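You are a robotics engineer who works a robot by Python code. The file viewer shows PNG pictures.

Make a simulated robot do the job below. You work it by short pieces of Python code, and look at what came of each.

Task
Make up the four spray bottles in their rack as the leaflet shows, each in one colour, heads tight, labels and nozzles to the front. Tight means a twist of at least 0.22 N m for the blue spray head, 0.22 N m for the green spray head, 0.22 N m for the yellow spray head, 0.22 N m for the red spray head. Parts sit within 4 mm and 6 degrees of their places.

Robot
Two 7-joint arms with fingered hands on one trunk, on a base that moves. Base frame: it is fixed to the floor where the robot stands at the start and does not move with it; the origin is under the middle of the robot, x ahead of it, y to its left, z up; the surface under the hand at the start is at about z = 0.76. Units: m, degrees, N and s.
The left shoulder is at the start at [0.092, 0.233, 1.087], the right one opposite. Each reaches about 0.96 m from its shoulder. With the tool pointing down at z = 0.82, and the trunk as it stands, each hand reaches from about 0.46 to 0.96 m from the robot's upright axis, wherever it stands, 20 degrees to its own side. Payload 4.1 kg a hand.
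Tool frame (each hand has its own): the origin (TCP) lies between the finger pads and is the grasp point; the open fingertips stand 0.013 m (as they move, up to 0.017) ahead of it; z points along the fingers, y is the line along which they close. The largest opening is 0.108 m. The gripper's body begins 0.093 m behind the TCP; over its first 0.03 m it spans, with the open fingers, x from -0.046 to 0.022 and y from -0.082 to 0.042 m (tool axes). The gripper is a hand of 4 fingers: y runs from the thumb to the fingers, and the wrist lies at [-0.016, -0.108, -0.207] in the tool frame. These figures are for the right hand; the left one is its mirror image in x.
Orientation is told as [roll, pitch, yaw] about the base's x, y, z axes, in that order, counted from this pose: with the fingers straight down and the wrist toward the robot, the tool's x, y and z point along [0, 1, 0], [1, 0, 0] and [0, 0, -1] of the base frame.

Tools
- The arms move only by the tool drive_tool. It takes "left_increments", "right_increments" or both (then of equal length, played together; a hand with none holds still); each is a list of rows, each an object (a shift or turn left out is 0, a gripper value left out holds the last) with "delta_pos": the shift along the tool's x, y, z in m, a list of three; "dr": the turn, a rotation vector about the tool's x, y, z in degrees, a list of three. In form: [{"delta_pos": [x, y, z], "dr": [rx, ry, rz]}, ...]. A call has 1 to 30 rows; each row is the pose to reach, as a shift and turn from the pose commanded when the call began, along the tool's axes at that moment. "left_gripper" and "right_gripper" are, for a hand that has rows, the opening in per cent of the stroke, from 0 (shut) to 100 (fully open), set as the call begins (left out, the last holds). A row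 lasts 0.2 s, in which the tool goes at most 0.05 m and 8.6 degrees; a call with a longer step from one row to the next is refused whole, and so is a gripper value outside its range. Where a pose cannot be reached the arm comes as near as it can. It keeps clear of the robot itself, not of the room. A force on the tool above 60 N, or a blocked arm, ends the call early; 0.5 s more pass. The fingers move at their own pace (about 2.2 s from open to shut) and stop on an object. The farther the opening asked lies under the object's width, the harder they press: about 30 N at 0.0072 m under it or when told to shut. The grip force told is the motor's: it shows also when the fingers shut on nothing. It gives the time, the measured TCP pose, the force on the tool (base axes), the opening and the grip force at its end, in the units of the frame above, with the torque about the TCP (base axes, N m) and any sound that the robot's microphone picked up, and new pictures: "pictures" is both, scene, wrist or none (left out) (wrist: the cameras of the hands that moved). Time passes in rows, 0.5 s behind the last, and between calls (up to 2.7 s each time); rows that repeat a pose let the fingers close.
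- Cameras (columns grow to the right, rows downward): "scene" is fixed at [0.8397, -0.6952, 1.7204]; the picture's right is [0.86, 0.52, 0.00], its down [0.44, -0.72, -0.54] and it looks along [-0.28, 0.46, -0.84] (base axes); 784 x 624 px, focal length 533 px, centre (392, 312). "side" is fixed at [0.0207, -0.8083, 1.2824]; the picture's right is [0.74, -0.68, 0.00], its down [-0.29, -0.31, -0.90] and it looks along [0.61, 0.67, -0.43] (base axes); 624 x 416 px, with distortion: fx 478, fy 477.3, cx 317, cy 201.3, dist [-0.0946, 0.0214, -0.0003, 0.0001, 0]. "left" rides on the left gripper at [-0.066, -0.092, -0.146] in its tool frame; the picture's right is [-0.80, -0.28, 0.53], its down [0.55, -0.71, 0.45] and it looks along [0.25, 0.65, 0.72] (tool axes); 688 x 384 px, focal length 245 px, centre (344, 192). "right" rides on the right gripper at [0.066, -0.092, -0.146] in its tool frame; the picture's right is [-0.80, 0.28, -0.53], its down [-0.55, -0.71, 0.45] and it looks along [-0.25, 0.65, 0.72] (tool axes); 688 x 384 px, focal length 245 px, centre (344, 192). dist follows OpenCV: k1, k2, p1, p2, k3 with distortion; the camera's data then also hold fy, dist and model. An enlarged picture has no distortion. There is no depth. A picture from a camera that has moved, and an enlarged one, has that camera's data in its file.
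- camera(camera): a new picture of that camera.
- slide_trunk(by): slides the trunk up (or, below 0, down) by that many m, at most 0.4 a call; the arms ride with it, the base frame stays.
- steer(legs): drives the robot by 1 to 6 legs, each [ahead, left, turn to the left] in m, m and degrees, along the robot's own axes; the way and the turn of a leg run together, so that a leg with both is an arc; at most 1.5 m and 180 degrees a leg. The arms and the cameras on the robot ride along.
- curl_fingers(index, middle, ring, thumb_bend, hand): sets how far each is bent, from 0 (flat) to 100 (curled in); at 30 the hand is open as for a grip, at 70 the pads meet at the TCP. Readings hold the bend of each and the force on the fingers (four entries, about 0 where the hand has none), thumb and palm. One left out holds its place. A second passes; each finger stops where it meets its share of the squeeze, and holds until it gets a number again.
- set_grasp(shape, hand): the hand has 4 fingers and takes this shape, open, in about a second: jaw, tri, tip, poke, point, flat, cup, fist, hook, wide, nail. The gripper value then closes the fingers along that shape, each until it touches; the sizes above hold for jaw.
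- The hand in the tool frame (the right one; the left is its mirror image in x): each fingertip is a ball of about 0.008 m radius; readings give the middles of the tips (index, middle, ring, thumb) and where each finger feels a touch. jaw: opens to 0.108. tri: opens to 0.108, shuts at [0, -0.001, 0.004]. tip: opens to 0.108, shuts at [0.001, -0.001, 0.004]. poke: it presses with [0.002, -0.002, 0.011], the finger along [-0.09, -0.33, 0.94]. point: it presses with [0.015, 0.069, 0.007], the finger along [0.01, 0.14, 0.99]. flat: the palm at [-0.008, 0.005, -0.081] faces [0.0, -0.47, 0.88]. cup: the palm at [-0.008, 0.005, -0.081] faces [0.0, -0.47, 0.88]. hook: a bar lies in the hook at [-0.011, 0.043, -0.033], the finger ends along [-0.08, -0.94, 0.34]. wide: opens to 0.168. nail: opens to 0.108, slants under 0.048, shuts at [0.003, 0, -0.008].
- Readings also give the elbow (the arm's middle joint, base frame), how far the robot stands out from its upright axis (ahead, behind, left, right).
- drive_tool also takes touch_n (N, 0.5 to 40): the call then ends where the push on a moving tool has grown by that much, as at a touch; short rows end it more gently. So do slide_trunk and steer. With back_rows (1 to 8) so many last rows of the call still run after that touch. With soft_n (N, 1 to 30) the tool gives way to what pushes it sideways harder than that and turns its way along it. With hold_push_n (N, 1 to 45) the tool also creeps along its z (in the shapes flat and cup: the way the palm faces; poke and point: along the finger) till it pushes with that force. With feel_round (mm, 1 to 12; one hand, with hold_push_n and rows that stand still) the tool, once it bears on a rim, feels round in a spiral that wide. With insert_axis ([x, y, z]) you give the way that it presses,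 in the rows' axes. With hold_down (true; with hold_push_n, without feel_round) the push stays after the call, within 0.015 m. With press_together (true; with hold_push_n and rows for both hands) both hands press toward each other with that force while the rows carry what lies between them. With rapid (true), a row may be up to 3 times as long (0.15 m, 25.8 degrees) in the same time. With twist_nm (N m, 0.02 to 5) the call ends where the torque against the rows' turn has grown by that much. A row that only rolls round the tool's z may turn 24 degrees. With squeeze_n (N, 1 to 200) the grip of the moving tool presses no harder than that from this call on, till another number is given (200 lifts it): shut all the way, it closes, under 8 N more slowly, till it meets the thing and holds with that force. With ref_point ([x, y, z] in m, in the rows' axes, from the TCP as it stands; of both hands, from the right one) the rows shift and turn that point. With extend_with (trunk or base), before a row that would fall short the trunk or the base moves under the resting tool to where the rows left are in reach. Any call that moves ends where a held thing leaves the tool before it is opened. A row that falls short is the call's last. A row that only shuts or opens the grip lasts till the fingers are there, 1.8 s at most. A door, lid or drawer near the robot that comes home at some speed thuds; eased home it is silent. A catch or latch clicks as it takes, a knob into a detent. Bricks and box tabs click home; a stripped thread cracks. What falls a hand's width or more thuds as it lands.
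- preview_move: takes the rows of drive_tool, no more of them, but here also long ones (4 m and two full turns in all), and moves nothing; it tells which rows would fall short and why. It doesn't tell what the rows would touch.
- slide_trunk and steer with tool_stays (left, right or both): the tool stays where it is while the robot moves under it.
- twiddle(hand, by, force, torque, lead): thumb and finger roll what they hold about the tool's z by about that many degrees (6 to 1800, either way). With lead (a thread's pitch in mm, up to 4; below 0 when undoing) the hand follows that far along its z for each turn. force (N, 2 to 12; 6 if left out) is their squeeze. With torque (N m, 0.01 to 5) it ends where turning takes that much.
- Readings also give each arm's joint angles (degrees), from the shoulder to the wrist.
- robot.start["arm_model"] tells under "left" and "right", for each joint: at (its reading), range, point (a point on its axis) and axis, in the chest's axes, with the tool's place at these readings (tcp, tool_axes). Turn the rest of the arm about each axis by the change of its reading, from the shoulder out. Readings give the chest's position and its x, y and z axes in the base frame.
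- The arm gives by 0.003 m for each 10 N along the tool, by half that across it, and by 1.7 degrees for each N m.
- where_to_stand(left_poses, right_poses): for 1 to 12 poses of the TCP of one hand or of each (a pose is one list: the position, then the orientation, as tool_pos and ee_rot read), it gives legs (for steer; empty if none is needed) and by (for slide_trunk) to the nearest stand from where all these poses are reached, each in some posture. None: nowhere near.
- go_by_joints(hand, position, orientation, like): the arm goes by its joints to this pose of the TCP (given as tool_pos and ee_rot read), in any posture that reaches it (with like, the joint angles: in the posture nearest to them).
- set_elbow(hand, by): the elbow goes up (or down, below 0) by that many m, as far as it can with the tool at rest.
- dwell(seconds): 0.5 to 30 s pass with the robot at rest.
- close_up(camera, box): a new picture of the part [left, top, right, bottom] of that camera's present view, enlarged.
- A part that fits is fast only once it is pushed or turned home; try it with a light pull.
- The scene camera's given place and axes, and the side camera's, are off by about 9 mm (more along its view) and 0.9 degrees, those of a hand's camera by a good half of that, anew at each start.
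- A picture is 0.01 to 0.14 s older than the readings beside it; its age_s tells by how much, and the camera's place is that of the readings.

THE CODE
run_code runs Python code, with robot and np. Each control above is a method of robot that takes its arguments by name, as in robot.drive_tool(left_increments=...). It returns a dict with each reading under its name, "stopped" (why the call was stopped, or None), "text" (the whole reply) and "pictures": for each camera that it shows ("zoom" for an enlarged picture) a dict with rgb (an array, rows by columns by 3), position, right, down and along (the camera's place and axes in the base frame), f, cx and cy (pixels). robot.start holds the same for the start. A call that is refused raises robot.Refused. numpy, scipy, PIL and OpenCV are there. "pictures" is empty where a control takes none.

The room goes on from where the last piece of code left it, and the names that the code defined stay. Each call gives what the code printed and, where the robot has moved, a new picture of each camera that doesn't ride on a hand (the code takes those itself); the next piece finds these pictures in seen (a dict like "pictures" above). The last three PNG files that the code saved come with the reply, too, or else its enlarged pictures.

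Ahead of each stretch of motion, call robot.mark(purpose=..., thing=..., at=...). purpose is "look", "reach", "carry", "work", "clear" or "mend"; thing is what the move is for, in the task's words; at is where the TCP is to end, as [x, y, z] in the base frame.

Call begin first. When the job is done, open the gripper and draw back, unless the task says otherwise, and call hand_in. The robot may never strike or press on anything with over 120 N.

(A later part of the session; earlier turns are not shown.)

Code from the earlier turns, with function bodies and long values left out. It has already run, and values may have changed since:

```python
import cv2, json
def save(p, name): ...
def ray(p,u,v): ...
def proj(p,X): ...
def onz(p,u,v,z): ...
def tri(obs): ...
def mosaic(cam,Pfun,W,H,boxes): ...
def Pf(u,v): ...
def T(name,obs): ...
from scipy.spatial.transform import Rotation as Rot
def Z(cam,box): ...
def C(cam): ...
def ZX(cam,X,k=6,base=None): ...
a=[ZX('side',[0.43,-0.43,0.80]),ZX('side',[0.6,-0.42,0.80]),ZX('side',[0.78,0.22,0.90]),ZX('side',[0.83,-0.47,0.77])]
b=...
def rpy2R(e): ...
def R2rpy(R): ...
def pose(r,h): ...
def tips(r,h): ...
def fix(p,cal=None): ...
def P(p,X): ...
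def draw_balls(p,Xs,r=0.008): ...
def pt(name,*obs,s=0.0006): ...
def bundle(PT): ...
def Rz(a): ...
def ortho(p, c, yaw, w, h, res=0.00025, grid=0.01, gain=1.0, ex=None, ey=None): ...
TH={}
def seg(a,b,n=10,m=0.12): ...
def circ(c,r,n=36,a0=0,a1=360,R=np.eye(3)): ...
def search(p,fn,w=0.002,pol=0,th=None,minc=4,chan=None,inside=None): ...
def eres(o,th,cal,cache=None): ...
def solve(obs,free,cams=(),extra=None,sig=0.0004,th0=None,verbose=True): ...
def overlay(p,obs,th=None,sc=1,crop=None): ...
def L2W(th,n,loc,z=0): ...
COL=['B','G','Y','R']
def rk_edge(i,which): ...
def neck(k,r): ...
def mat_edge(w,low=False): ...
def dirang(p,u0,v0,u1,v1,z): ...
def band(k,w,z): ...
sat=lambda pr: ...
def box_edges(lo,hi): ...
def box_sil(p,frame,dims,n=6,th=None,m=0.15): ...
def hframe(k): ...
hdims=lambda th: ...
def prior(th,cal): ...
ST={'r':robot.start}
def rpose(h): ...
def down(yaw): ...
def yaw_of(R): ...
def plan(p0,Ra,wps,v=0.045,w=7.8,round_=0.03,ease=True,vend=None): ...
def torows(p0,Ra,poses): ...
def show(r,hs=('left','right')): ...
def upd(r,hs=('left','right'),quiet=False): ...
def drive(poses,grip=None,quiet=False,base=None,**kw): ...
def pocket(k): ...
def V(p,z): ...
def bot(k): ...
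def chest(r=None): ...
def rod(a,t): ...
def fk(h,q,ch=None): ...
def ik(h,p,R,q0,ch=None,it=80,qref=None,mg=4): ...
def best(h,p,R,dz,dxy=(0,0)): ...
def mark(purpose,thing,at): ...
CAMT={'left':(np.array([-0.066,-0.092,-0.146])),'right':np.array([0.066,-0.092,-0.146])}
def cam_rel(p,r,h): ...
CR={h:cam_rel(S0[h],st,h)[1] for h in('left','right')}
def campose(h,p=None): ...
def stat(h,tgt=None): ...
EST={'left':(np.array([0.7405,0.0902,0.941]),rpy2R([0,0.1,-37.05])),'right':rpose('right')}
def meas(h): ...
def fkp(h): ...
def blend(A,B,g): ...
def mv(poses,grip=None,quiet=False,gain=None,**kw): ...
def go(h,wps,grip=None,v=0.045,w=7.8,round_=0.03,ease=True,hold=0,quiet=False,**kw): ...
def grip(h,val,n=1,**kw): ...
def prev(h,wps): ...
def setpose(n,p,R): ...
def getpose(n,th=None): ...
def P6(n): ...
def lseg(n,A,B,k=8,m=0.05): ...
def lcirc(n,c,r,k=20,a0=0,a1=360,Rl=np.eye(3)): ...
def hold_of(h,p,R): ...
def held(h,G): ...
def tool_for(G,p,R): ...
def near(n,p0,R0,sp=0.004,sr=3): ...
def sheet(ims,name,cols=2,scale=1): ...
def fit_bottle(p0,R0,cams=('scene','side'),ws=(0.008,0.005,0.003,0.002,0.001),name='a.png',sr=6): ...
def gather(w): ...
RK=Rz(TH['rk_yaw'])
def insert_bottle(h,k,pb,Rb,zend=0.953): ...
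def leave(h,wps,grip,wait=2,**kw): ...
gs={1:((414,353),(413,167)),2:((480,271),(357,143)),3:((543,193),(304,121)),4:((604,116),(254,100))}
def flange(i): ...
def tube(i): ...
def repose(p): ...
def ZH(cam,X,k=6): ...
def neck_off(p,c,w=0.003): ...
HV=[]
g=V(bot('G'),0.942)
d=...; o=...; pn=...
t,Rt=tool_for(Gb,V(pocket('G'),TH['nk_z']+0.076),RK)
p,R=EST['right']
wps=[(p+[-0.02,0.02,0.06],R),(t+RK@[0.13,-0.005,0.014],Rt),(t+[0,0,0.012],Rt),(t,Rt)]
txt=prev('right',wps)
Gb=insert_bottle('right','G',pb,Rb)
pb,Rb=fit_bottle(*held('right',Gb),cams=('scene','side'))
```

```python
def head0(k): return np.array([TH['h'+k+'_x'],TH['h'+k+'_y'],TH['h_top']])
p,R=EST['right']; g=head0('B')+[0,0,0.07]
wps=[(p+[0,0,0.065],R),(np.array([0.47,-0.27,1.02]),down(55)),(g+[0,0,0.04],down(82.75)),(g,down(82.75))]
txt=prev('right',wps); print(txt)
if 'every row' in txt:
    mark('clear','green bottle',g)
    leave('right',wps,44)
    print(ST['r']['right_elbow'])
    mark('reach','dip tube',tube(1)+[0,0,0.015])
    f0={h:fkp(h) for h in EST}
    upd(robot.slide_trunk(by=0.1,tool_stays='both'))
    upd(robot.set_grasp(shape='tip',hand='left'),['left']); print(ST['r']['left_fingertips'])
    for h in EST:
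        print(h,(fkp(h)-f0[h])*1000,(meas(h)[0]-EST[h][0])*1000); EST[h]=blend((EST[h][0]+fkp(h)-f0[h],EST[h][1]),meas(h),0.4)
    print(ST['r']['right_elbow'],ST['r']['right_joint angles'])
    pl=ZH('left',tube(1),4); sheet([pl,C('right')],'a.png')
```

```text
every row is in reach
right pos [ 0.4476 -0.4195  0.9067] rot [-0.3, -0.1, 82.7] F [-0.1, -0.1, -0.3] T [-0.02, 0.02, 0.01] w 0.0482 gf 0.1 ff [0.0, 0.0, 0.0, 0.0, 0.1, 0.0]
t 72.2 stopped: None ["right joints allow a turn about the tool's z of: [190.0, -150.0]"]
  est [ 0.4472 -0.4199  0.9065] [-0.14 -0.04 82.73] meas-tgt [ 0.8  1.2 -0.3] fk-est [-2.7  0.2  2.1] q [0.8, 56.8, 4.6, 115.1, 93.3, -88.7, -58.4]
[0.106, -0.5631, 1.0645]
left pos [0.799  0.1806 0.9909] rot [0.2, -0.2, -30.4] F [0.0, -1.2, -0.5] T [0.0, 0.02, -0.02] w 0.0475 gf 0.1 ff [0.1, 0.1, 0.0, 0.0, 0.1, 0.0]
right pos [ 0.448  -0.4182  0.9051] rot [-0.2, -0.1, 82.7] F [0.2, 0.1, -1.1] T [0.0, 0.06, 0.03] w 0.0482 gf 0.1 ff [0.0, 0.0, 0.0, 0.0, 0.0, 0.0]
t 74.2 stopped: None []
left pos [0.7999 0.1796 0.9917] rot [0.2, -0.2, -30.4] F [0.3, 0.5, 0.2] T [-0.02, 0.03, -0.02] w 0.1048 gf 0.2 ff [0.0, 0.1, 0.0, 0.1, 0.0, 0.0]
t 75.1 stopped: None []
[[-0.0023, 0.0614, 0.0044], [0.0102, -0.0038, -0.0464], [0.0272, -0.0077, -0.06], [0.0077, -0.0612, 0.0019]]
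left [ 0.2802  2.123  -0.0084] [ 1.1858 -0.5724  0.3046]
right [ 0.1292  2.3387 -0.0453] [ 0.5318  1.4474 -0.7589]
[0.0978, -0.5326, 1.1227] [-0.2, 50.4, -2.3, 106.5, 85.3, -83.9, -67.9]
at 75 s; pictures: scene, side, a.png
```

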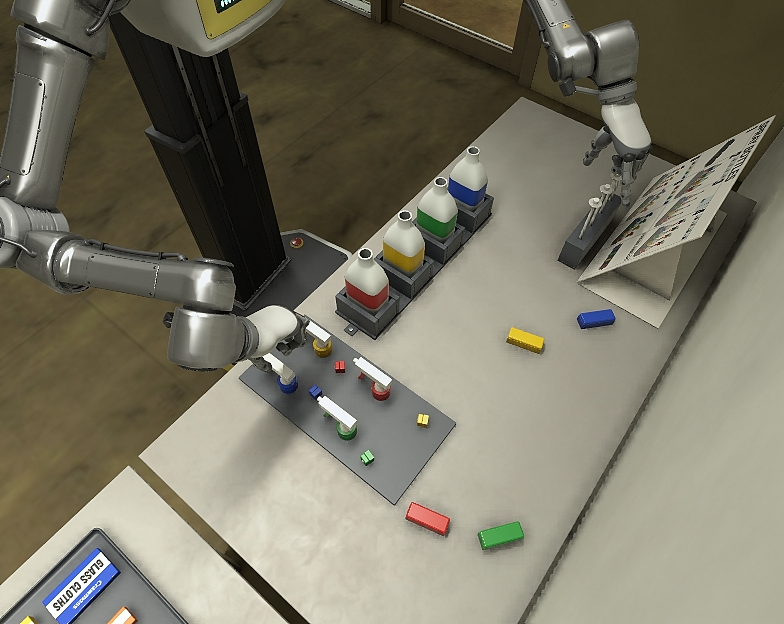

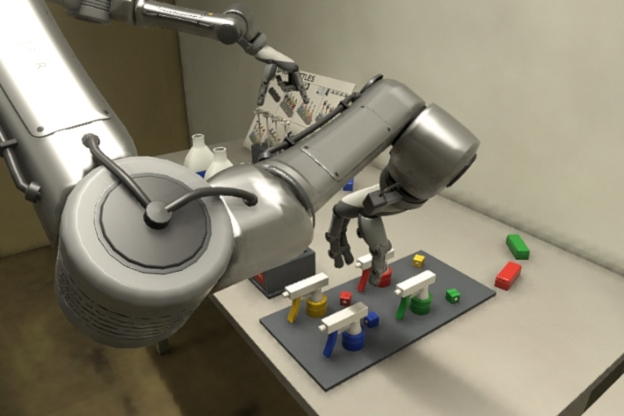

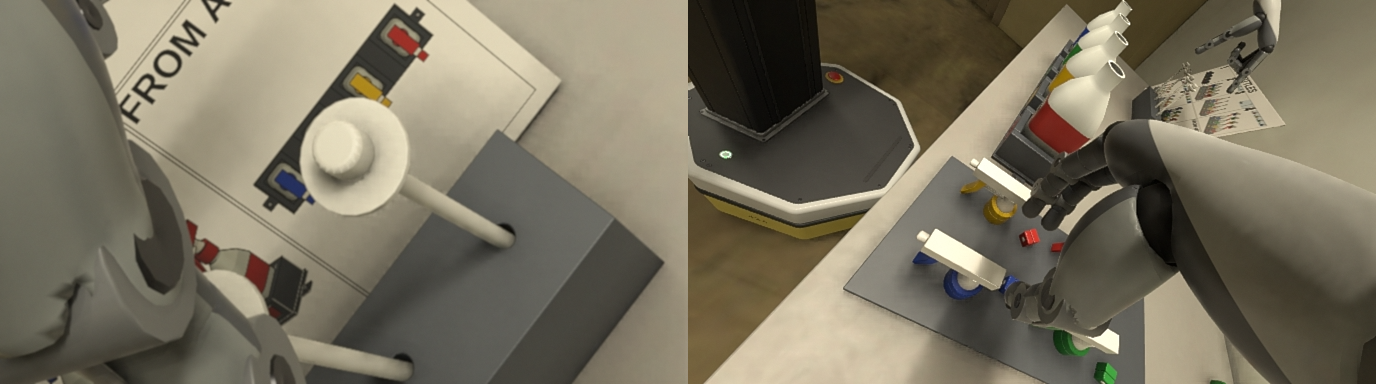

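```python
EST['left']=(np.array([0.7988,0.1807,0.9916]),EST['left'][1]); EST['right']=(np.array([0.4474,-0.4194,0.9062]),EST['right'][1])
pl=ZH('left',tube(1),4)
print(tri([(fix(pl),340,147),(fix(b[0]),421,336),(fix(a[2]),413,144)]))
print(tri([(fix(pl),355,157),(fix(b[0]),414,353),(fix(a[2]),413,166)]))
print(tri([(fix(pl),507,237),(fix(b[0]),323,570)]))
TH['fl_z']=0.9345
for i,(u,v) in gs.items():
    X=onz(fix(b[0]),*u,0.9345); TH['t%d_x'%i],TH['t%d_y'%i]=X[:2]
O=[search(b[0],flange(i),0.001,1,inside=tube(i),minc=15) for i in gs]+[search(pl,flange(1),0.002,1,inside=tube(1),minc=10)]
solve(O,['fl_r','fl_z']+['t%d_%s'%(i,s) for i in gs for s in 'xy'])
print([tube(i) for i in gs],TH['fl_r'])
NZ=0.9587; NECK={}
for k in COL:
    pn=ZX('scene',V(pocket(k),NZ)); d,o=neck_off(pn,V(pocket(k),NZ)); NECK[k]=V(pocket(k)+[*d,0],NZ); print(k,NECK[k],d*1000)
    pr=ZH('right',NECK[k],6); d,o=neck_off(pr,NECK[k]); print('   right cam',d*1000); HV.append((pr,NECK[k],'neck'))
sheet([overlay(pl,O),overlay(pr,[o])],'a.png')
```

```text
(array([0.7973, 0.1756, 0.9449]), [0.0006, 0.0004, 0.0004])
(array([0.7977, 0.1763, 0.9354]), [0.0004, 0.0008, 0.0005])
(array([0.7999, 0.1729, 0.8298]), [0.0009, 0.0009])
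n 101 median |e| mm 0.181 p90 0.871
[array([0.798 , 0.1761, 0.9365]), array([0.8044, 0.2257, 0.9365]), array([0.8107, 0.2748, 0.9365]), array([0.817 , 0.3242, 0.9365])] 0.013123649365297871
B [0.5269 0.1622 0.9587] [-0.2852 -0.4496]
   right cam [0.3985 4.4115]
G [0.5116 0.0436 0.9587] [-0.4682 -0.2148]
   right cam [0.0719 2.0093]
Y [ 0.4965 -0.0739  0.9587] [-0.4889  1.1456]
   right cam [-0.2627  0.3697]
R [ 0.4819 -0.1932  0.9587] [0.0435 0.6999]
   right cam [-0.5102 -0.564 ]
at 75 s; pictures: a.png
```

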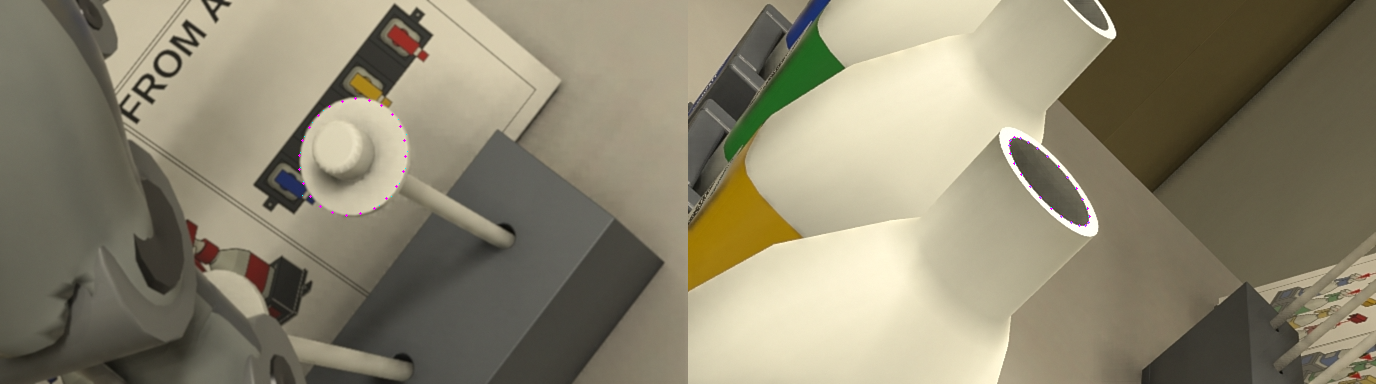

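```python
TH['fl_z']=0.936
def nub(i): return V(tube(i)+[-0.0004,0.0001,0],0.9465)
R=down(-30); g=nub(1)-R@np.array([-0.001,-0.001,0])
mark('reach','dip tube',g)
ps=[(g+[0,0,z],R) for z in(0.042,0.037,0.031,0.025,0.019,0.013,0.008,0.003,0)]
r=mv({'left':ps},{'left':24}); print(r['left_fingertips'])
pl=ZH('left',g,5); pc=ZX('scene',g); psd=ZX('side',g); tl=tips(r,'left')[[0,3]]
sheet([pl,psd['rgb'][100:320,180:460],pc['rgb'][150:450,230:560]],'a.png',cols=3)
```

```text
left pos [0.7988 0.1757 0.9472] rot [0.2, -0.2, -30.4] F [0.4, 0.1, -0.2] T [-0.02, -0.02, -0.02] w 0.0265 gf 0.1 ff [0.0, 0.1, 0.1, 0.0, 0.0, 0.0]
t 77.4 stopped: None ["left joints allow a turn about the tool's z of: [40.0, -100.0]"]
  est [0.7989 0.1765 0.9465] [  0.02  -0.02 -30.07] meas-tgt [-0.2 -0.5 -0. ] fk-est [-2.5  0.7  3. ] q [59.0, 38.1, -70.1, 69.9, 60.9, -38.9, 19.2]
[[-0.0001, 0.0198, 0.0043], [0.0091, -0.0042, -0.0508], [0.0271, -0.007, -0.0602], [0.0005, -0.0214, 0.0027]]
at 77 s; pictures: scene, side, a.png
```

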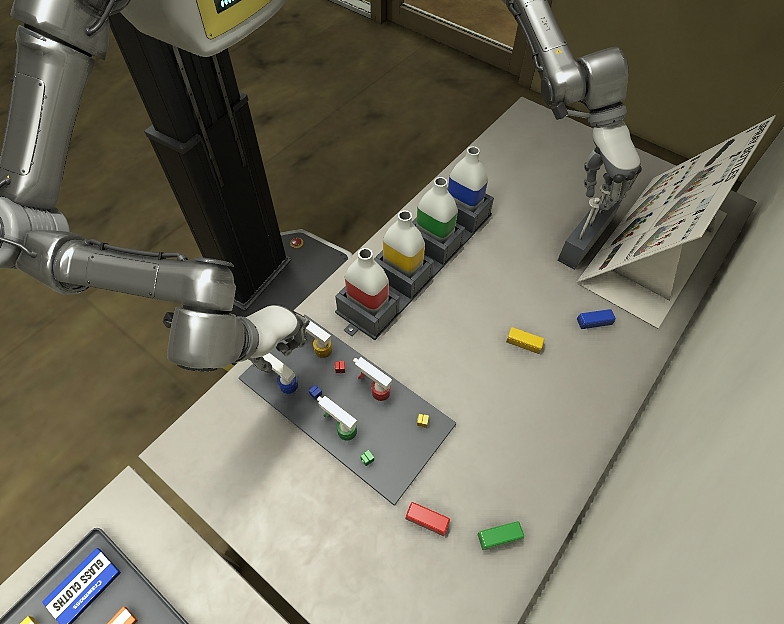

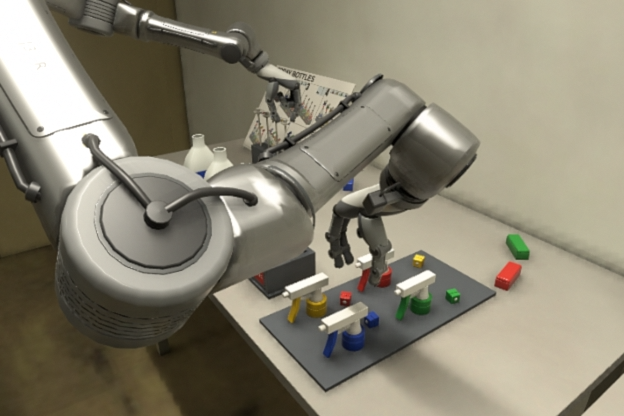

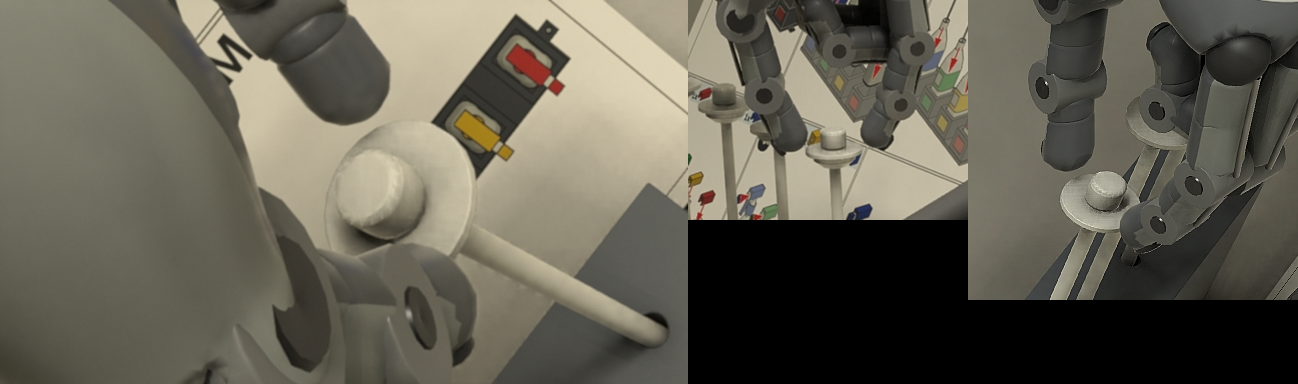

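```python
r=grip('left',0,n=2,squeeze_n=8); print(r['left_fingertips'])
pl=ZH('left',g,5); pc=ZX('scene',g); psd=ZX('side',g)
sheet([pl,cv2.resize(psd['rgb'][150:280,240:400],None,fx=2.5,fy=2.5,interpolation=cv2.INTER_CUBIC),pc['rgb'][150:450,230:560]],'a.png',cols=3)
```

```text
left pos [0.7988 0.1756 0.9476] rot [0.2, -0.3, -30.4] F [0.6, -1.3, 1.2] T [-0.05, -0.03, 0.04] w 0.0085 gf 8.1 ff [8.6, 0.0, 0.0, 0.0, 6.8, 0.0]
t 78.8 stopped: None ["left joints allow a turn about the tool's z of: [40.0, -100.0]"]
  est [0.7989 0.1765 0.9465] [  0.02  -0.02 -30.07] meas-tgt [-0.2 -0.5  0.4] fk-est [-2.5 -0.5  3.6] q [59.0, 38.1, -70.1, 70.0, 60.8, -38.8, 19.3]
[[-0.0004, 0.013, 0.0045], [0.0093, -0.0048, -0.0539], [0.0276, -0.0071, -0.0625], [-0.0012, -0.0093, 0.003]]
at 79 s; pictures: scene, side, a.png
```

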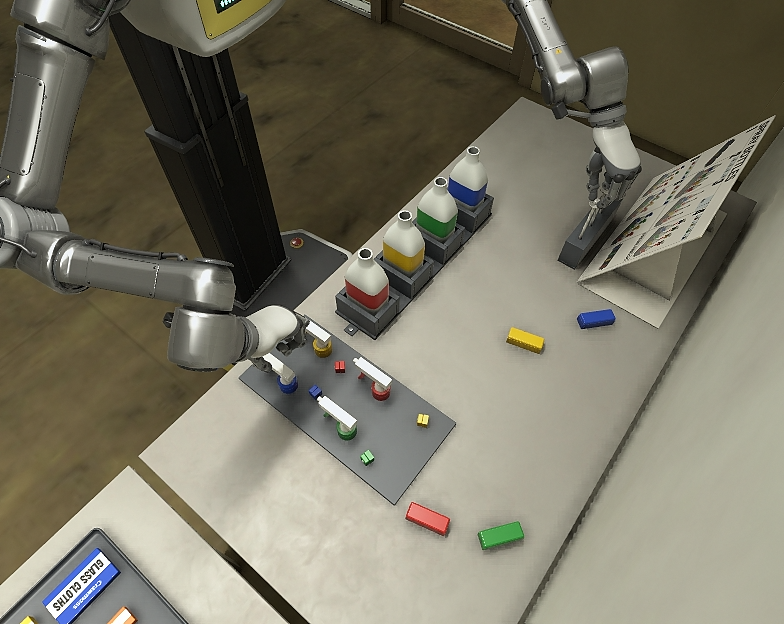

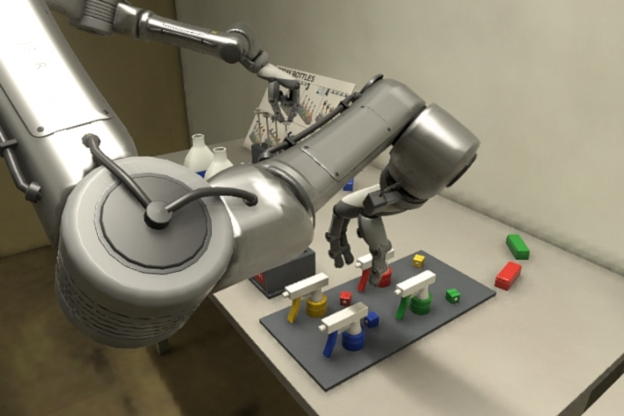

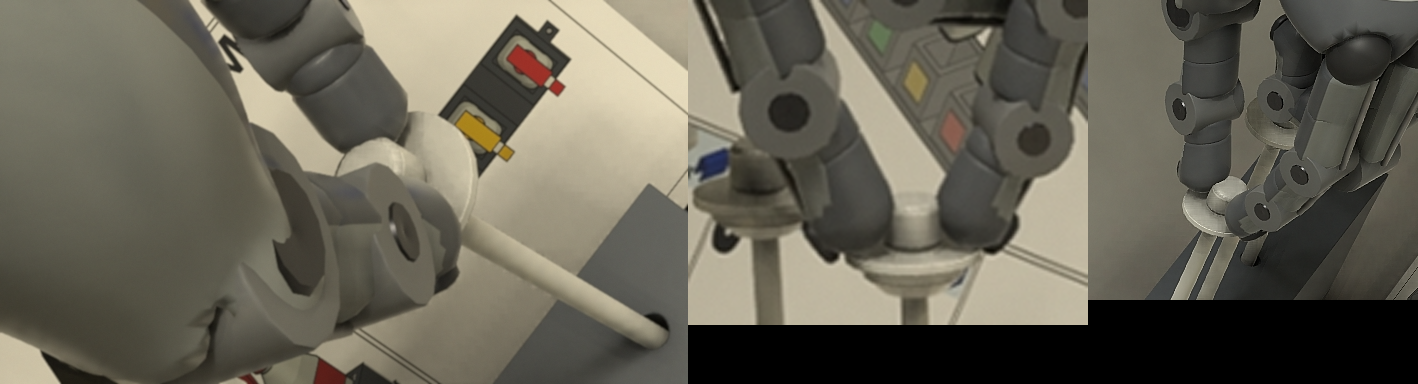

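```python
def tube_carry(k,yaw,zt=1.157):
    p,R=EST['left']; Rt=down(yaw); off=np.array([-0.0008,0.0018,0])
    t=V(NECK[k],zt)-Rt@off; d=V(p-t,0); d/=np.linalg.norm(d)
    wps=[(p+[-0.001,0.001,0.1],R),(t+0.13*d+[0,0,0.004],Rt),(t,Rt)]
    txt=prev('left',wps); print(txt)
    if 'every row' not in txt: return
    mark('carry','dip tube',V(t,0.972))
    ps=[(p+[0,0,z],R) for z in(0.006,0.018)]; ps+=plan(*ps[-1],wps,v=0.042,round_=0.025)
    return mv({'left':ps})
tube_carry('R',-55)
c=V(NECK['R'],1.05)
pc=ZX('scene',c,3.5); pr=ZH('right',c,2); pl=ZH('left',c-[0,0,.05],3)
sheet([pc,pr,pl,ZX('side',c,2.5)],'a.png')
```

```text
every row is in reach
left pos [ 0.4805 -0.1923  1.1585] rot [-0.1, -0.2, -55.2] F [0.2, -0.4, -0.4] T [0.01, -0.04, 0.0] w 0.0077 gf 8.1 ff [7.0, 0.1, 0.1, 0.0, 7.6, 0.0]
t 82.9 stopped: None ["left joints allow a turn about the tool's z of: [210.0, -120.0]"]
  est [ 0.4811 -0.1916  1.1572] [ -0.04  -0.05 -55.12] meas-tgt [-0.9 -0.7  0.3] fk-est [-4.   0.1  2.1] q [76.6, 19.6, -72.1, 118.3, 47.8, -74.9, 58.9]
at 83 s; pictures: scene, side, a.png
```

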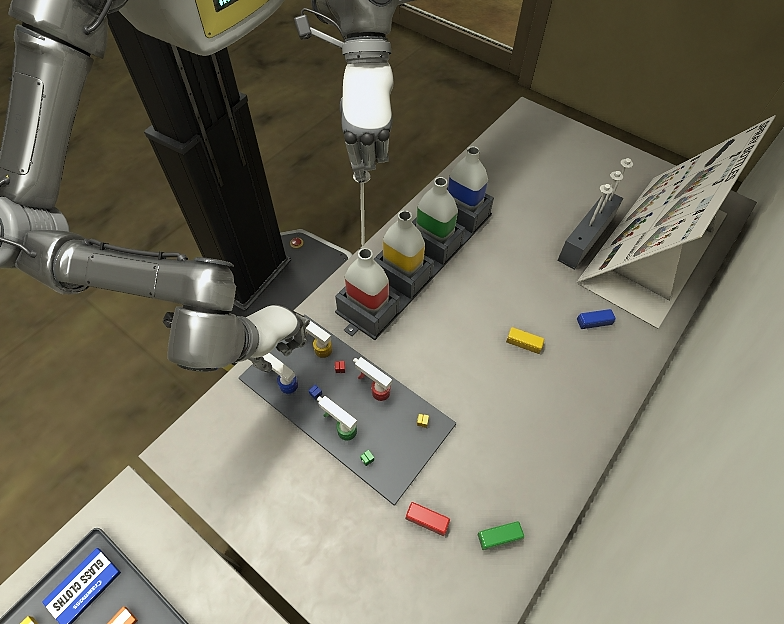

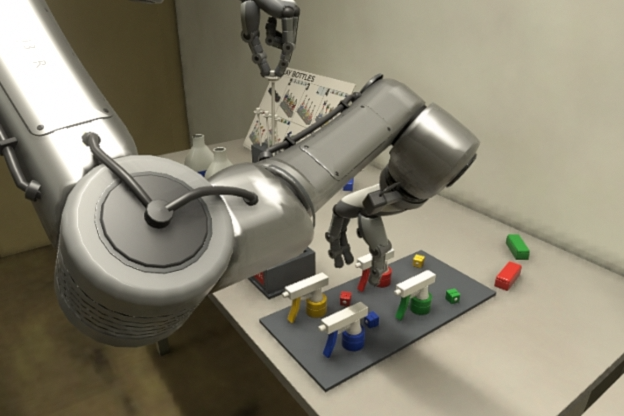

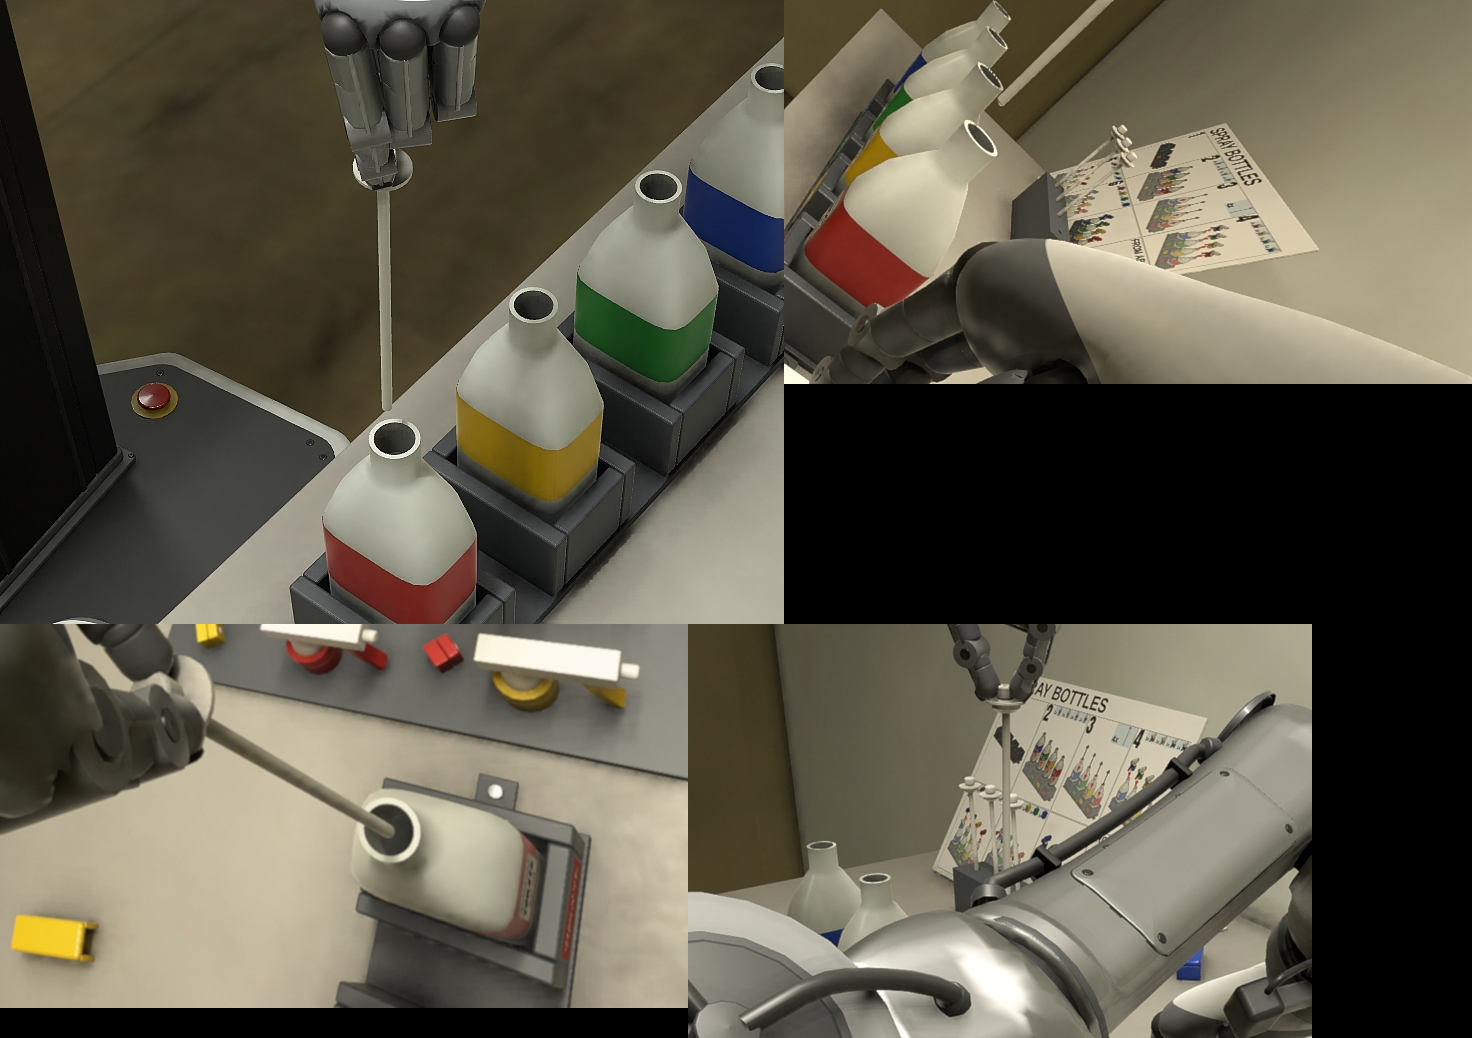

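```python
tip,e=tri([(fix(pc),387,407),(fix(pr),218,103),(fix(pl),390,207)]); print(tip,e,NECK['R'])
def tube_pose(tip):
    t,R=EST['left']; ft=np.array(ST['r']['left_fingertips']); m=(ft[0]+ft[3])/2
    top=t+R@np.array([m[0],m[1],0.0105]); ax=top-tip; L=np.linalg.norm(ax); ax/=L
    rv=np.cross([0,0,1],ax); print('length',L,'tilt',np.degrees(np.arcsin(np.linalg.norm(rv))))
    return top,Rot.from_rotvec(rv/np.linalg.norm(rv)*np.arcsin(np.linalg.norm(rv))).as_matrix(),L
def tube_insert(k,top,Rt):
    G=hold_of('left',top,Rt); I=np.eye(3)
    ps=[tool_for(G,V(NECK[k],top[2]-0.004),I)]
    ps+=plan(*ps[0],[tool_for(G,V(NECK[k],0.977),I)],v=0.04)
    mv({'left':ps})
    r=mv({'left':[tool_for(G,V(NECK[k],z),I) for z in(0.971,0.966,0.962,0.959,0.956)]},touch_n=4)
    print('flange top at',held('left',G)[0]); return G
top,Rt,TL_=tube_pose(tip)
if np.linalg.norm((tip-NECK['R'])[:2])<0.012:
    Gt=tube_insert('R',top,Rt)
    sheet([ZH('right',NECK['R'],5),ZH('left',NECK['R'],5),ZX('scene',NECK['R'])['rgb'][150:450,230:560]],'a.png',cols=3)
```

```text
[ 0.4755 -0.1903  0.9769] [0.0005, 0.0015, 0.0019] [ 0.4819 -0.1932  0.9587]
length 0.16988116452061666 tilt 1.7404136814124165
left pos [ 0.4835 -0.1916  0.9865] rot [0.9, -1.6, -54.8] F [0.9, -0.3, 0.2] T [0.03, 0.01, 0.01] w 0.0062 gf 3.8 ff [3.1, 0.0, 0.1, 0.0, 3.2, 0.0]
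t 85.0 stopped: None ["left joints allow a turn about the tool's z of: [50.0, -120.0]"]
  est [ 0.4826 -0.192   0.987 ] [  0.93  -1.52 -54.99] meas-tgt [ 0.6  1.2 -1.2] fk-est [-3.   1.6  1.2] q [61.3, 16.0, -85.4, 107.7, 26.5, -63.4, 58.2]
left pos [ 0.4817 -0.1925  0.9715] rot [0.8, -1.6, -55.4] F [-1.0, -0.2, 1.9] T [0.02, 0.01, -0.03] w 0.0093 gf 5.6 ff [5.2, 0.0, 0.1, 0.0, 5.1, 0.0]
t 86.7 stopped: stopped in row 5 (left hand): the force on the tool changed by as much as was asked; the commanded pose now lies on the row's line, as far along as the tool got ["left joints allow a turn about the tool's z of: [50.0, -80.0]", "stopped in row 5 (left hand): the force on the tool changed by as much as was asked; the commanded pose now lies on the row's line, as far along as the tool got"]
  est [ 0.4833 -0.1927  0.9717] [  0.88  -1.52 -55.4 ] meas-tgt [-0.4  0.1  4.9] fk-est [-2.4  1.5  1.3] q [60.1, 15.5, -86.1, 105.8, 25.5, -61.8, 57.3]
flange top at [ 0.4828 -0.1934  0.9612]
at 87 s; pictures: scene, side, a.png
```

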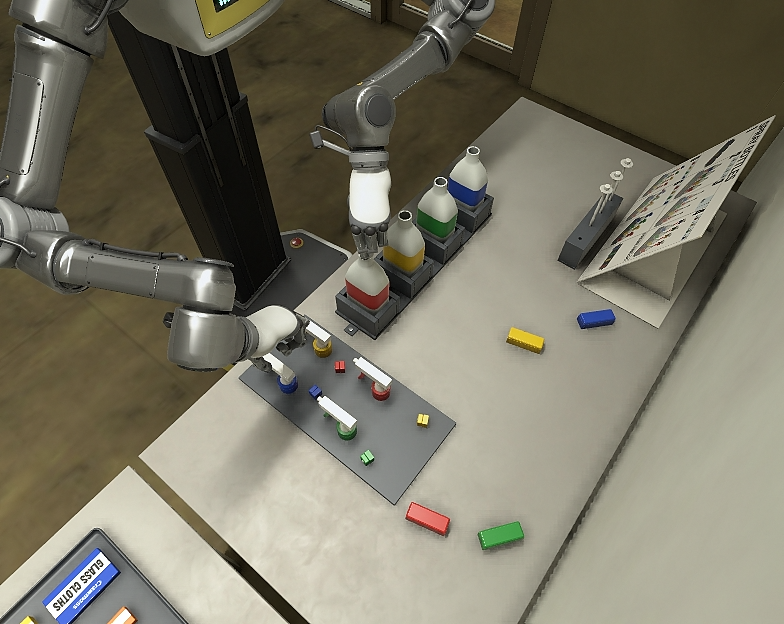

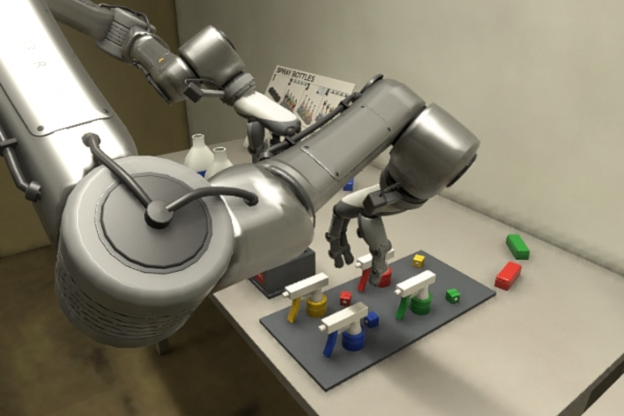

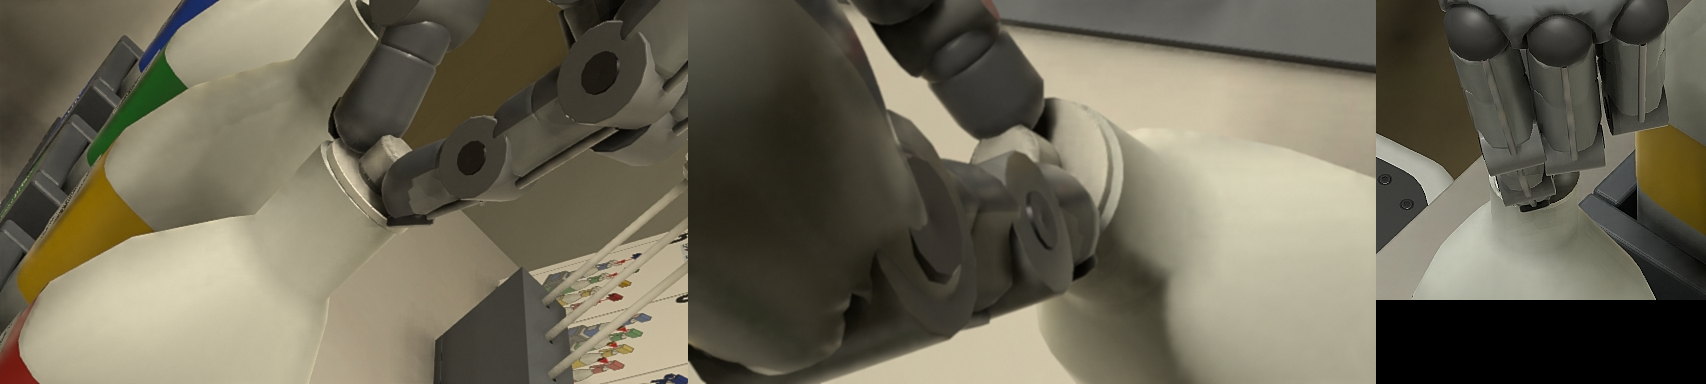

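```python
mark('work','dip tube',EST['left'][0]-[0,0,0.001])
p,R=EST['left']; z0=fkp('left')[2]
r=mv({'left':[(p-[0,0,z],R) for z in(0.002,0.004,0.004,0.004)]},gain=0)
print('sank',(z0-fkp('left')[2])*1000,r['left_fingertips'],r['text'][-600:])
sheet([ZH('right',NECK['R'],6),ZH('left',NECK['R'],6)],'a.png',cols=3)
```

```text
left pos [ 0.4819 -0.1928  0.9711] rot [1.0, -1.8, -55.3] F [0.0, -0.3, 8.1] T [-0.06, -0.02, -0.01] w 0.0083 gf 8.0 ff [9.7, 0.0, 0.1, 0.0, 11.2, 0.0]
t 88.0 stopped: None ["left joints allow a turn about the tool's z of: [50.0, -80.0]"]
  est [ 0.4833 -0.1927  0.9677] [  0.88  -1.52 -55.4 ] meas-tgt [-1.  -0.3  3.2] fk-est [-2.2  0.9  6.2] q [59.9, 15.5, -86.1, 105.6, 25.2, -61.5, 57.2]
sank -0.8572910030385517 [[-0.0011, 0.011, 0.004], [0.0087, -0.0017, -0.0626], [0.0264, -0.0052, -0.071], [-0.0003, -0.0122, 0.0034]] 51.0]
right_finger forces: [0.0, 0.1, 0.1, 0.0, 0.1, 0.0]
right_fingertips: [[0.0099, 0.0306, 0.004], [-0.0098, 0.0314, 0.0037], [-0.027, -0.0078, -0.0599], [-0.0025, -0.0324, 0.0027]]
right_joint angles: [0.0, 50.2, -2.6, 106.2, 85.0, -83.8, -68.0]
right_elbow: [0.1023, -0.5323, 1.1229]
left joints allow a turn about the tool's z of: [50.0, -80.0]
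trunk travel left (down, up): [-0.876, 0.064]
robot x, y, heading: [0.0014, 0.0022, -0.1]
stands out: [0.54, 0.289, 0.322, 0.614]
chest position: [0.0038, -0.0023, 1.3699]
chest axes: [[1.0, 0.0, -0.0025], [0.0, 1.0, 0.0018], [0.0025, -0.0018, 1.0]]
at 88 s; pictures: scene, side, a.png
```

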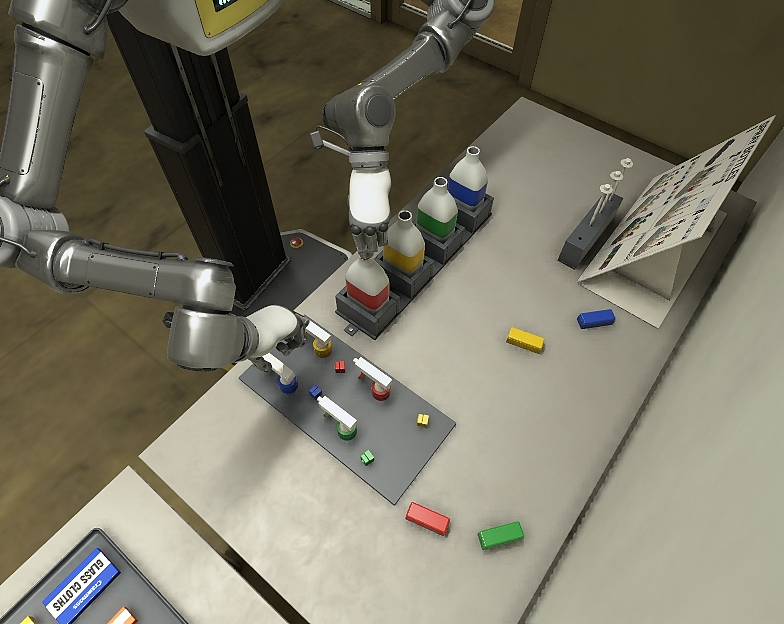

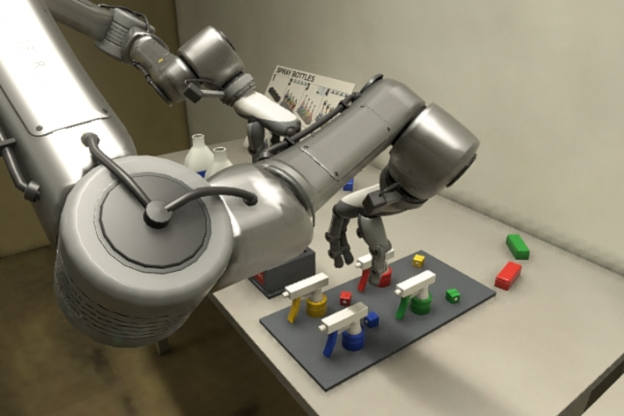

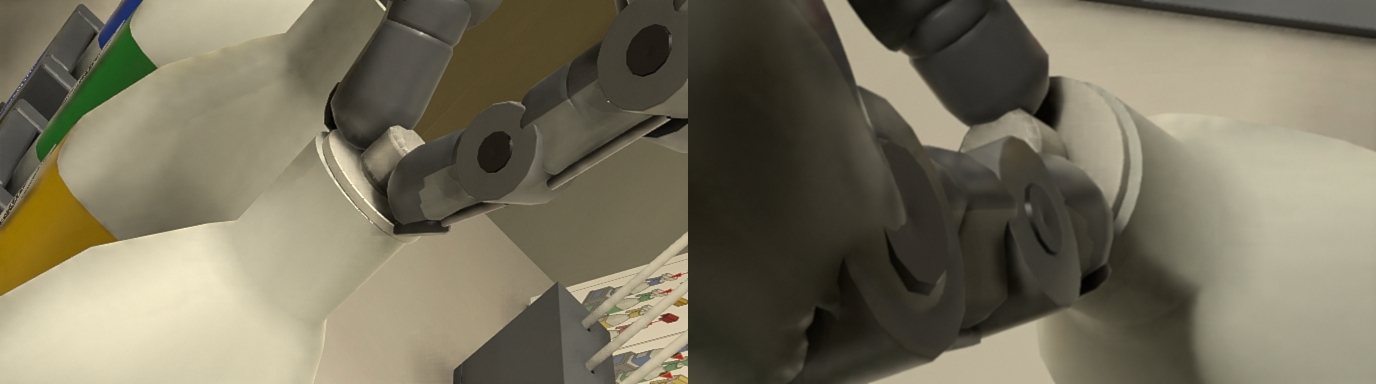

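```python
def tube_fetch(i,yaw=-30):
    p,R0_=EST['left']; R=down(yaw); g=nub(i)-R@np.array([-0.001,0.0005,0])
    wps=[(p+[0,0,0.055],R0_),(g+[0,0,0.06],R),(g+[0,0,0.004],R),(g,R)]
    txt=prev('left',wps); print(txt)
    if 'every row' not in txt: return False
    mark('reach','dip tube',g)
    ps=[(p+[0,0,z],R0_) for z in(0.002,0.005)]; ps+=plan(*ps[-1],wps[:-1],round_=0.025)+[wps[-1]]
    mv({'left':ps},{'left':24})
    pl=ZH('left',g,5); c=tube(i)
    TH.update(q_x=c[0],q_y=c[1]); fn=lambda th: circ([th['q_x'],th['q_y'],0.9358],0.0133,24)
    o=search(pl,fn,0.002,1,inside=c,minc=10); solve([o],['q_x','q_y'],verbose=False); d=np.array([TH['q_x']-c[0],TH['q_y']-c[1]]); print('flange seen off',d*1000)
    IM.append(overlay(pl,[o],crop=60))
    if np.linalg.norm(d)>0.003: return False
    r=grip('left',0,n=2,squeeze_n=8); print(r['left_fingertips'])
    return 0.004<r['left_width']<0.013 and r['left_finger forces'][4]>2
def fit_tube():
    t,R=EST['left']; ft=np.array(ST['r']['left_fingertips']); m=(ft[0]+ft[3])/2
    top=t+R@np.array([m[0],m[1],0.0105]); setpose('o',top,np.eye(3)); c=top-[0,0,.09]
    pics=[ZX('scene',c,4),ZH('left',c,3)]+([ZH('right',c-[0,0,.04],2.5)])
    def sil(p,sg,z0,z1):
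        def fn(th):
            pp,R=getpose('o',th); n=np.cross(R[:,2],pp-fix(p)['position']); n/=np.linalg.norm(n)
            return seg(pp-R[:,2]*z0+sg*0.0026*n,pp-R[:,2]*z1+sg*0.0026*n,8,0)
        return fn
    for z1,w in((0.05,0.003),(0.08,0.0025),(0.12,0.002),(0.155,0.002),(0.155,0.001)):
        O=[]
        for p in pics:
            for sg in(1,-1):
                z0=0.03 if p['cam']!='right' else z1-0.03
                pp,R=getpose('o'); pol={'scene':1,'left':-1,'right':0}[p['cam']]
                o=search(p,sil(p,sg,z0,z1),w,pol,inside=pp-R[:,2]*(z0+z1)/2,minc=8); o['s']=0.0005 if p['cam']!='right' else 0.0015; O.append(o)
        solve([o for o in O if len(o['idx'])],['o_x','o_y','o_rx','o_ry'],extra=near('o',top,np.eye(3),0.0007,4),verbose=w==0.001)
    pp,R=getpose('o'); print('top',pp,(pp-top)*1000,'tip',pp-R[:,2]*0.17,'tilt',TH['o_rx'],TH['o_ry'])
    IM.extend([overlay(p,O,crop=50) for p in pics]); return pp,R
IM=[]
if tube_fetch(2):
    tube_carry('Y',-55,1.153); top,Rt=fit_tube(); print(NECK['Y'])
sheet(IM,'a.png',cols=4)
```

```text
every row is in reach
left pos [0.8025 0.229  0.9471] rot [0.1, 0.0, -29.7] F [-0.4, 0.4, 0.0] T [0.0, 0.03, 0.01] w 0.0259 gf 0.1 ff [0.4, 0.0, 0.0, 0.0, 0.1, 0.1]
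t 92.3 stopped: None ["left joints allow a turn about the tool's z of: [0.0, -110.0]"]
  est [0.8033 0.2278 0.9466] [  0.07   0.04 -29.88] meas-tgt [-1.8  2.   0.3] fk-est [-3.5  2.6  2.2] q [62.4, 43.1, -78.6, 68.7, 70.4, -32.4, 15.9]
flange seen off [ 1.2149 -1.6643]
left pos [0.8019 0.2289 0.9477] rot [0.2, -0.3, -29.7] F [2.5, -0.5, 1.7] T [-0.03, -0.08, 0.04] w 0.0075 gf 8.1 ff [9.5, 0.0, 0.1, 0.0, 6.2, 0.0]
t 94.2 stopped: None ["left joints allow a turn about the tool's z of: [0.0, -110.0]"]
  est [0.8033 0.2278 0.9466] [  0.07   0.04 -29.88] meas-tgt [-1.3  0.8  0.6] fk-est [-2.5  2.7  3.7] q [62.4, 43.2, -78.5, 68.8, 70.2, -32.3, 16.1]
[[-0.0016, 0.0131, 0.0054], [0.0089, -0.0033, -0.0579], [0.0272, -0.0071, -0.0656], [-0.0009, -0.0113, 0.0031]]
every row is in reach
left pos [ 0.4945 -0.0716  1.153 ] rot [0.0, 0.1, -54.8] F [-0.4, 0.0, -0.3] T [-0.01, -0.02, 0.04] w 0.0074 gf 8.2 ff [7.2, 0.1, 0.1, 0.0, 7.1, 0.1]
t 98.2 stopped: None ["left joints allow a turn about the tool's z of: [220.0, -110.0]"]
  est [ 0.4954 -0.0717  1.1531] [  0.01   0.04 -54.91] meas-tgt [-1.6  0.7  0.2] fk-est [-4.9  1.2  3. ] q [76.7, 39.7, -76.8, 131.0, 49.8, -65.8, 58.8]
n 37 median |e| mm 0.117 p90 0.291
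top [ 0.4949 -0.073   1.1426] [-0.1517  0.0441  0.    ] tip [ 0.4839 -0.0728  0.973 ] tilt 0.067073693030249 3.733666766096376
[ 0.4965 -0.0739  0.9587]
at 98 s; pictures: scene, side, a.png
```

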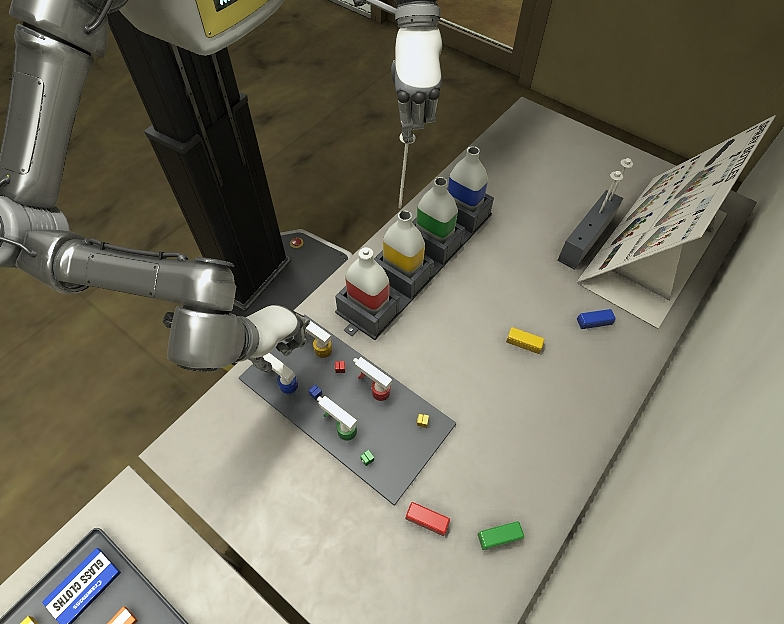

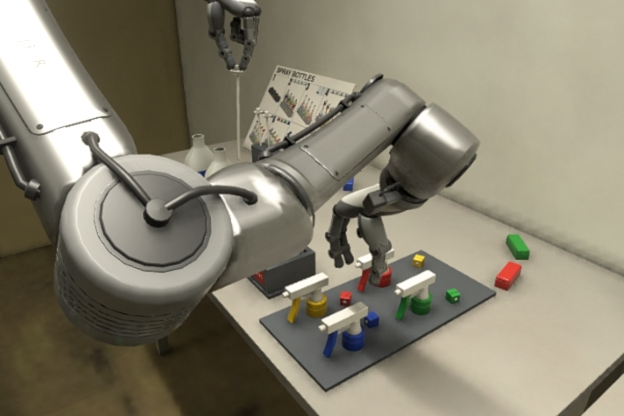

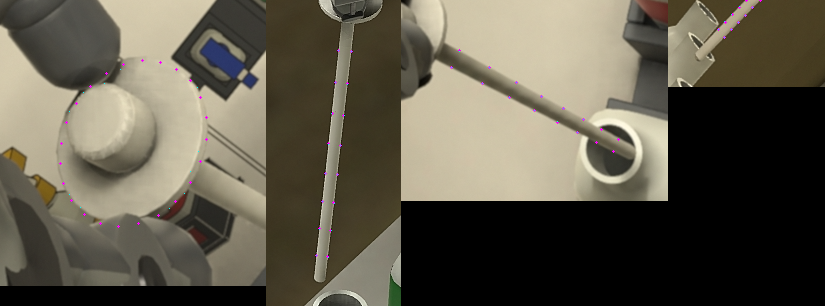

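```python
def tube_insert(k,top,Rt):
    G=hold_of('left',top,Rt); I=np.eye(3)
    ps=[tool_for(G,V(NECK[k],top[2]-0.003),I)]
    ps+=plan(*ps[0],[tool_for(G,V(NECK[k],0.974),I)],v=0.04)
    mv({'left':ps},quiet=True)
    r=mv({'left':[tool_for(G,V(NECK[k],z),I) for z in(0.967,0.962,0.959,0.956)]},touch_n=7)
    z=held('left',G)[0]; print('flange top at',z)
    IM.append(ZH('left',NECK[k],6)['rgb'][40:340,200:560])
    return 0.957<z[2]<0.9635
IM=[]
if tube_insert('Y',top,Rt) and tube_fetch(3):
    tube_carry('G',-55,1.153); top,Rt=fit_tube(); print(NECK['G'])
sheet(IM,'a.png',cols=5)
```

```text
left pos [ 0.4956 -0.0734  0.9722] rot [2.8, -2.3, -54.7] F [-0.6, 0.8, 0.6] T [-0.01, 0.05, 0.0] w 0.0072 gf 7.8 ff [7.0, 0.0, 0.1, 0.0, 7.1, 0.0]
t 101.9 stopped: stopped in row 4 (left hand): the force on the tool changed by as much as was asked; the commanded pose now lies on the row's line, as far along as the tool got ["left joints allow a turn about the tool's z of: [50.0, -70.0]", "stopped in row 4 (left hand): the force on the tool changed by as much as was asked; the commanded pose now lies on the row's line, as far along as the tool got"]
  est [ 0.4953 -0.0743  0.9723] [  2.8   -2.27 -54.81] meas-tgt [-0.3 -1.1  5.4] fk-est [-1.8  0.4  3. ] q [57.5, 32.6, -87.9, 118.2, 21.7, -57.9, 56.6]
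flange top at [ 0.4956 -0.0757  0.9618]
every row is in reach
left pos [0.8116 0.2778 0.9463] rot [0.3, 0.1, -30.0] F [0.0, 0.3, 0.0] T [0.02, -0.01, 0.04] w 0.0253 gf 0.0 ff [0.0, 0.0, 0.0, 0.0, 0.0, 0.0]
t 105.9 stopped: None ["left joints allow a turn about the tool's z of: [0.0, 0.0]"]
  est [0.811  0.2765 0.9465] [  0.13   0.09 -30.01] meas-tgt [ 1.4  1.1 -0. ] fk-est [-1.7  2.3  3.3] q [66.2, 45.0, -85.0, 63.3, 86.1, -28.4, 3.5]
flange seen off [ 0.1862 -0.8973]
left pos [0.8119 0.2776 0.9466] rot [0.3, 0.1, -30.0] F [0.6, 0.3, 1.1] T [-0.01, 0.01, -0.01] w 0.0142 gf 8.1 ff [1.2, 0.0, 0.1, 0.0, 0.7, 0.1]
t 107.4 stopped: None ["left joints allow a turn about the tool's z of: [0.0, 0.0]"]
  est [0.811  0.2765 0.9465] [  0.13   0.09 -30.01] meas-tgt [1.  0.4 0.3] fk-est [-1.8  1.7  3. ] q [66.2, 44.9, -85.0, 63.2, 86.2, -28.4, 3.3]
[[-0.0014, 0.017, 0.0041], [0.01, -0.0042, -0.0507], [0.0268, -0.0076, -0.0596], [-0.0009, -0.0098, 0.0036]]
at 107 s; pictures: scene, side, a.png
```

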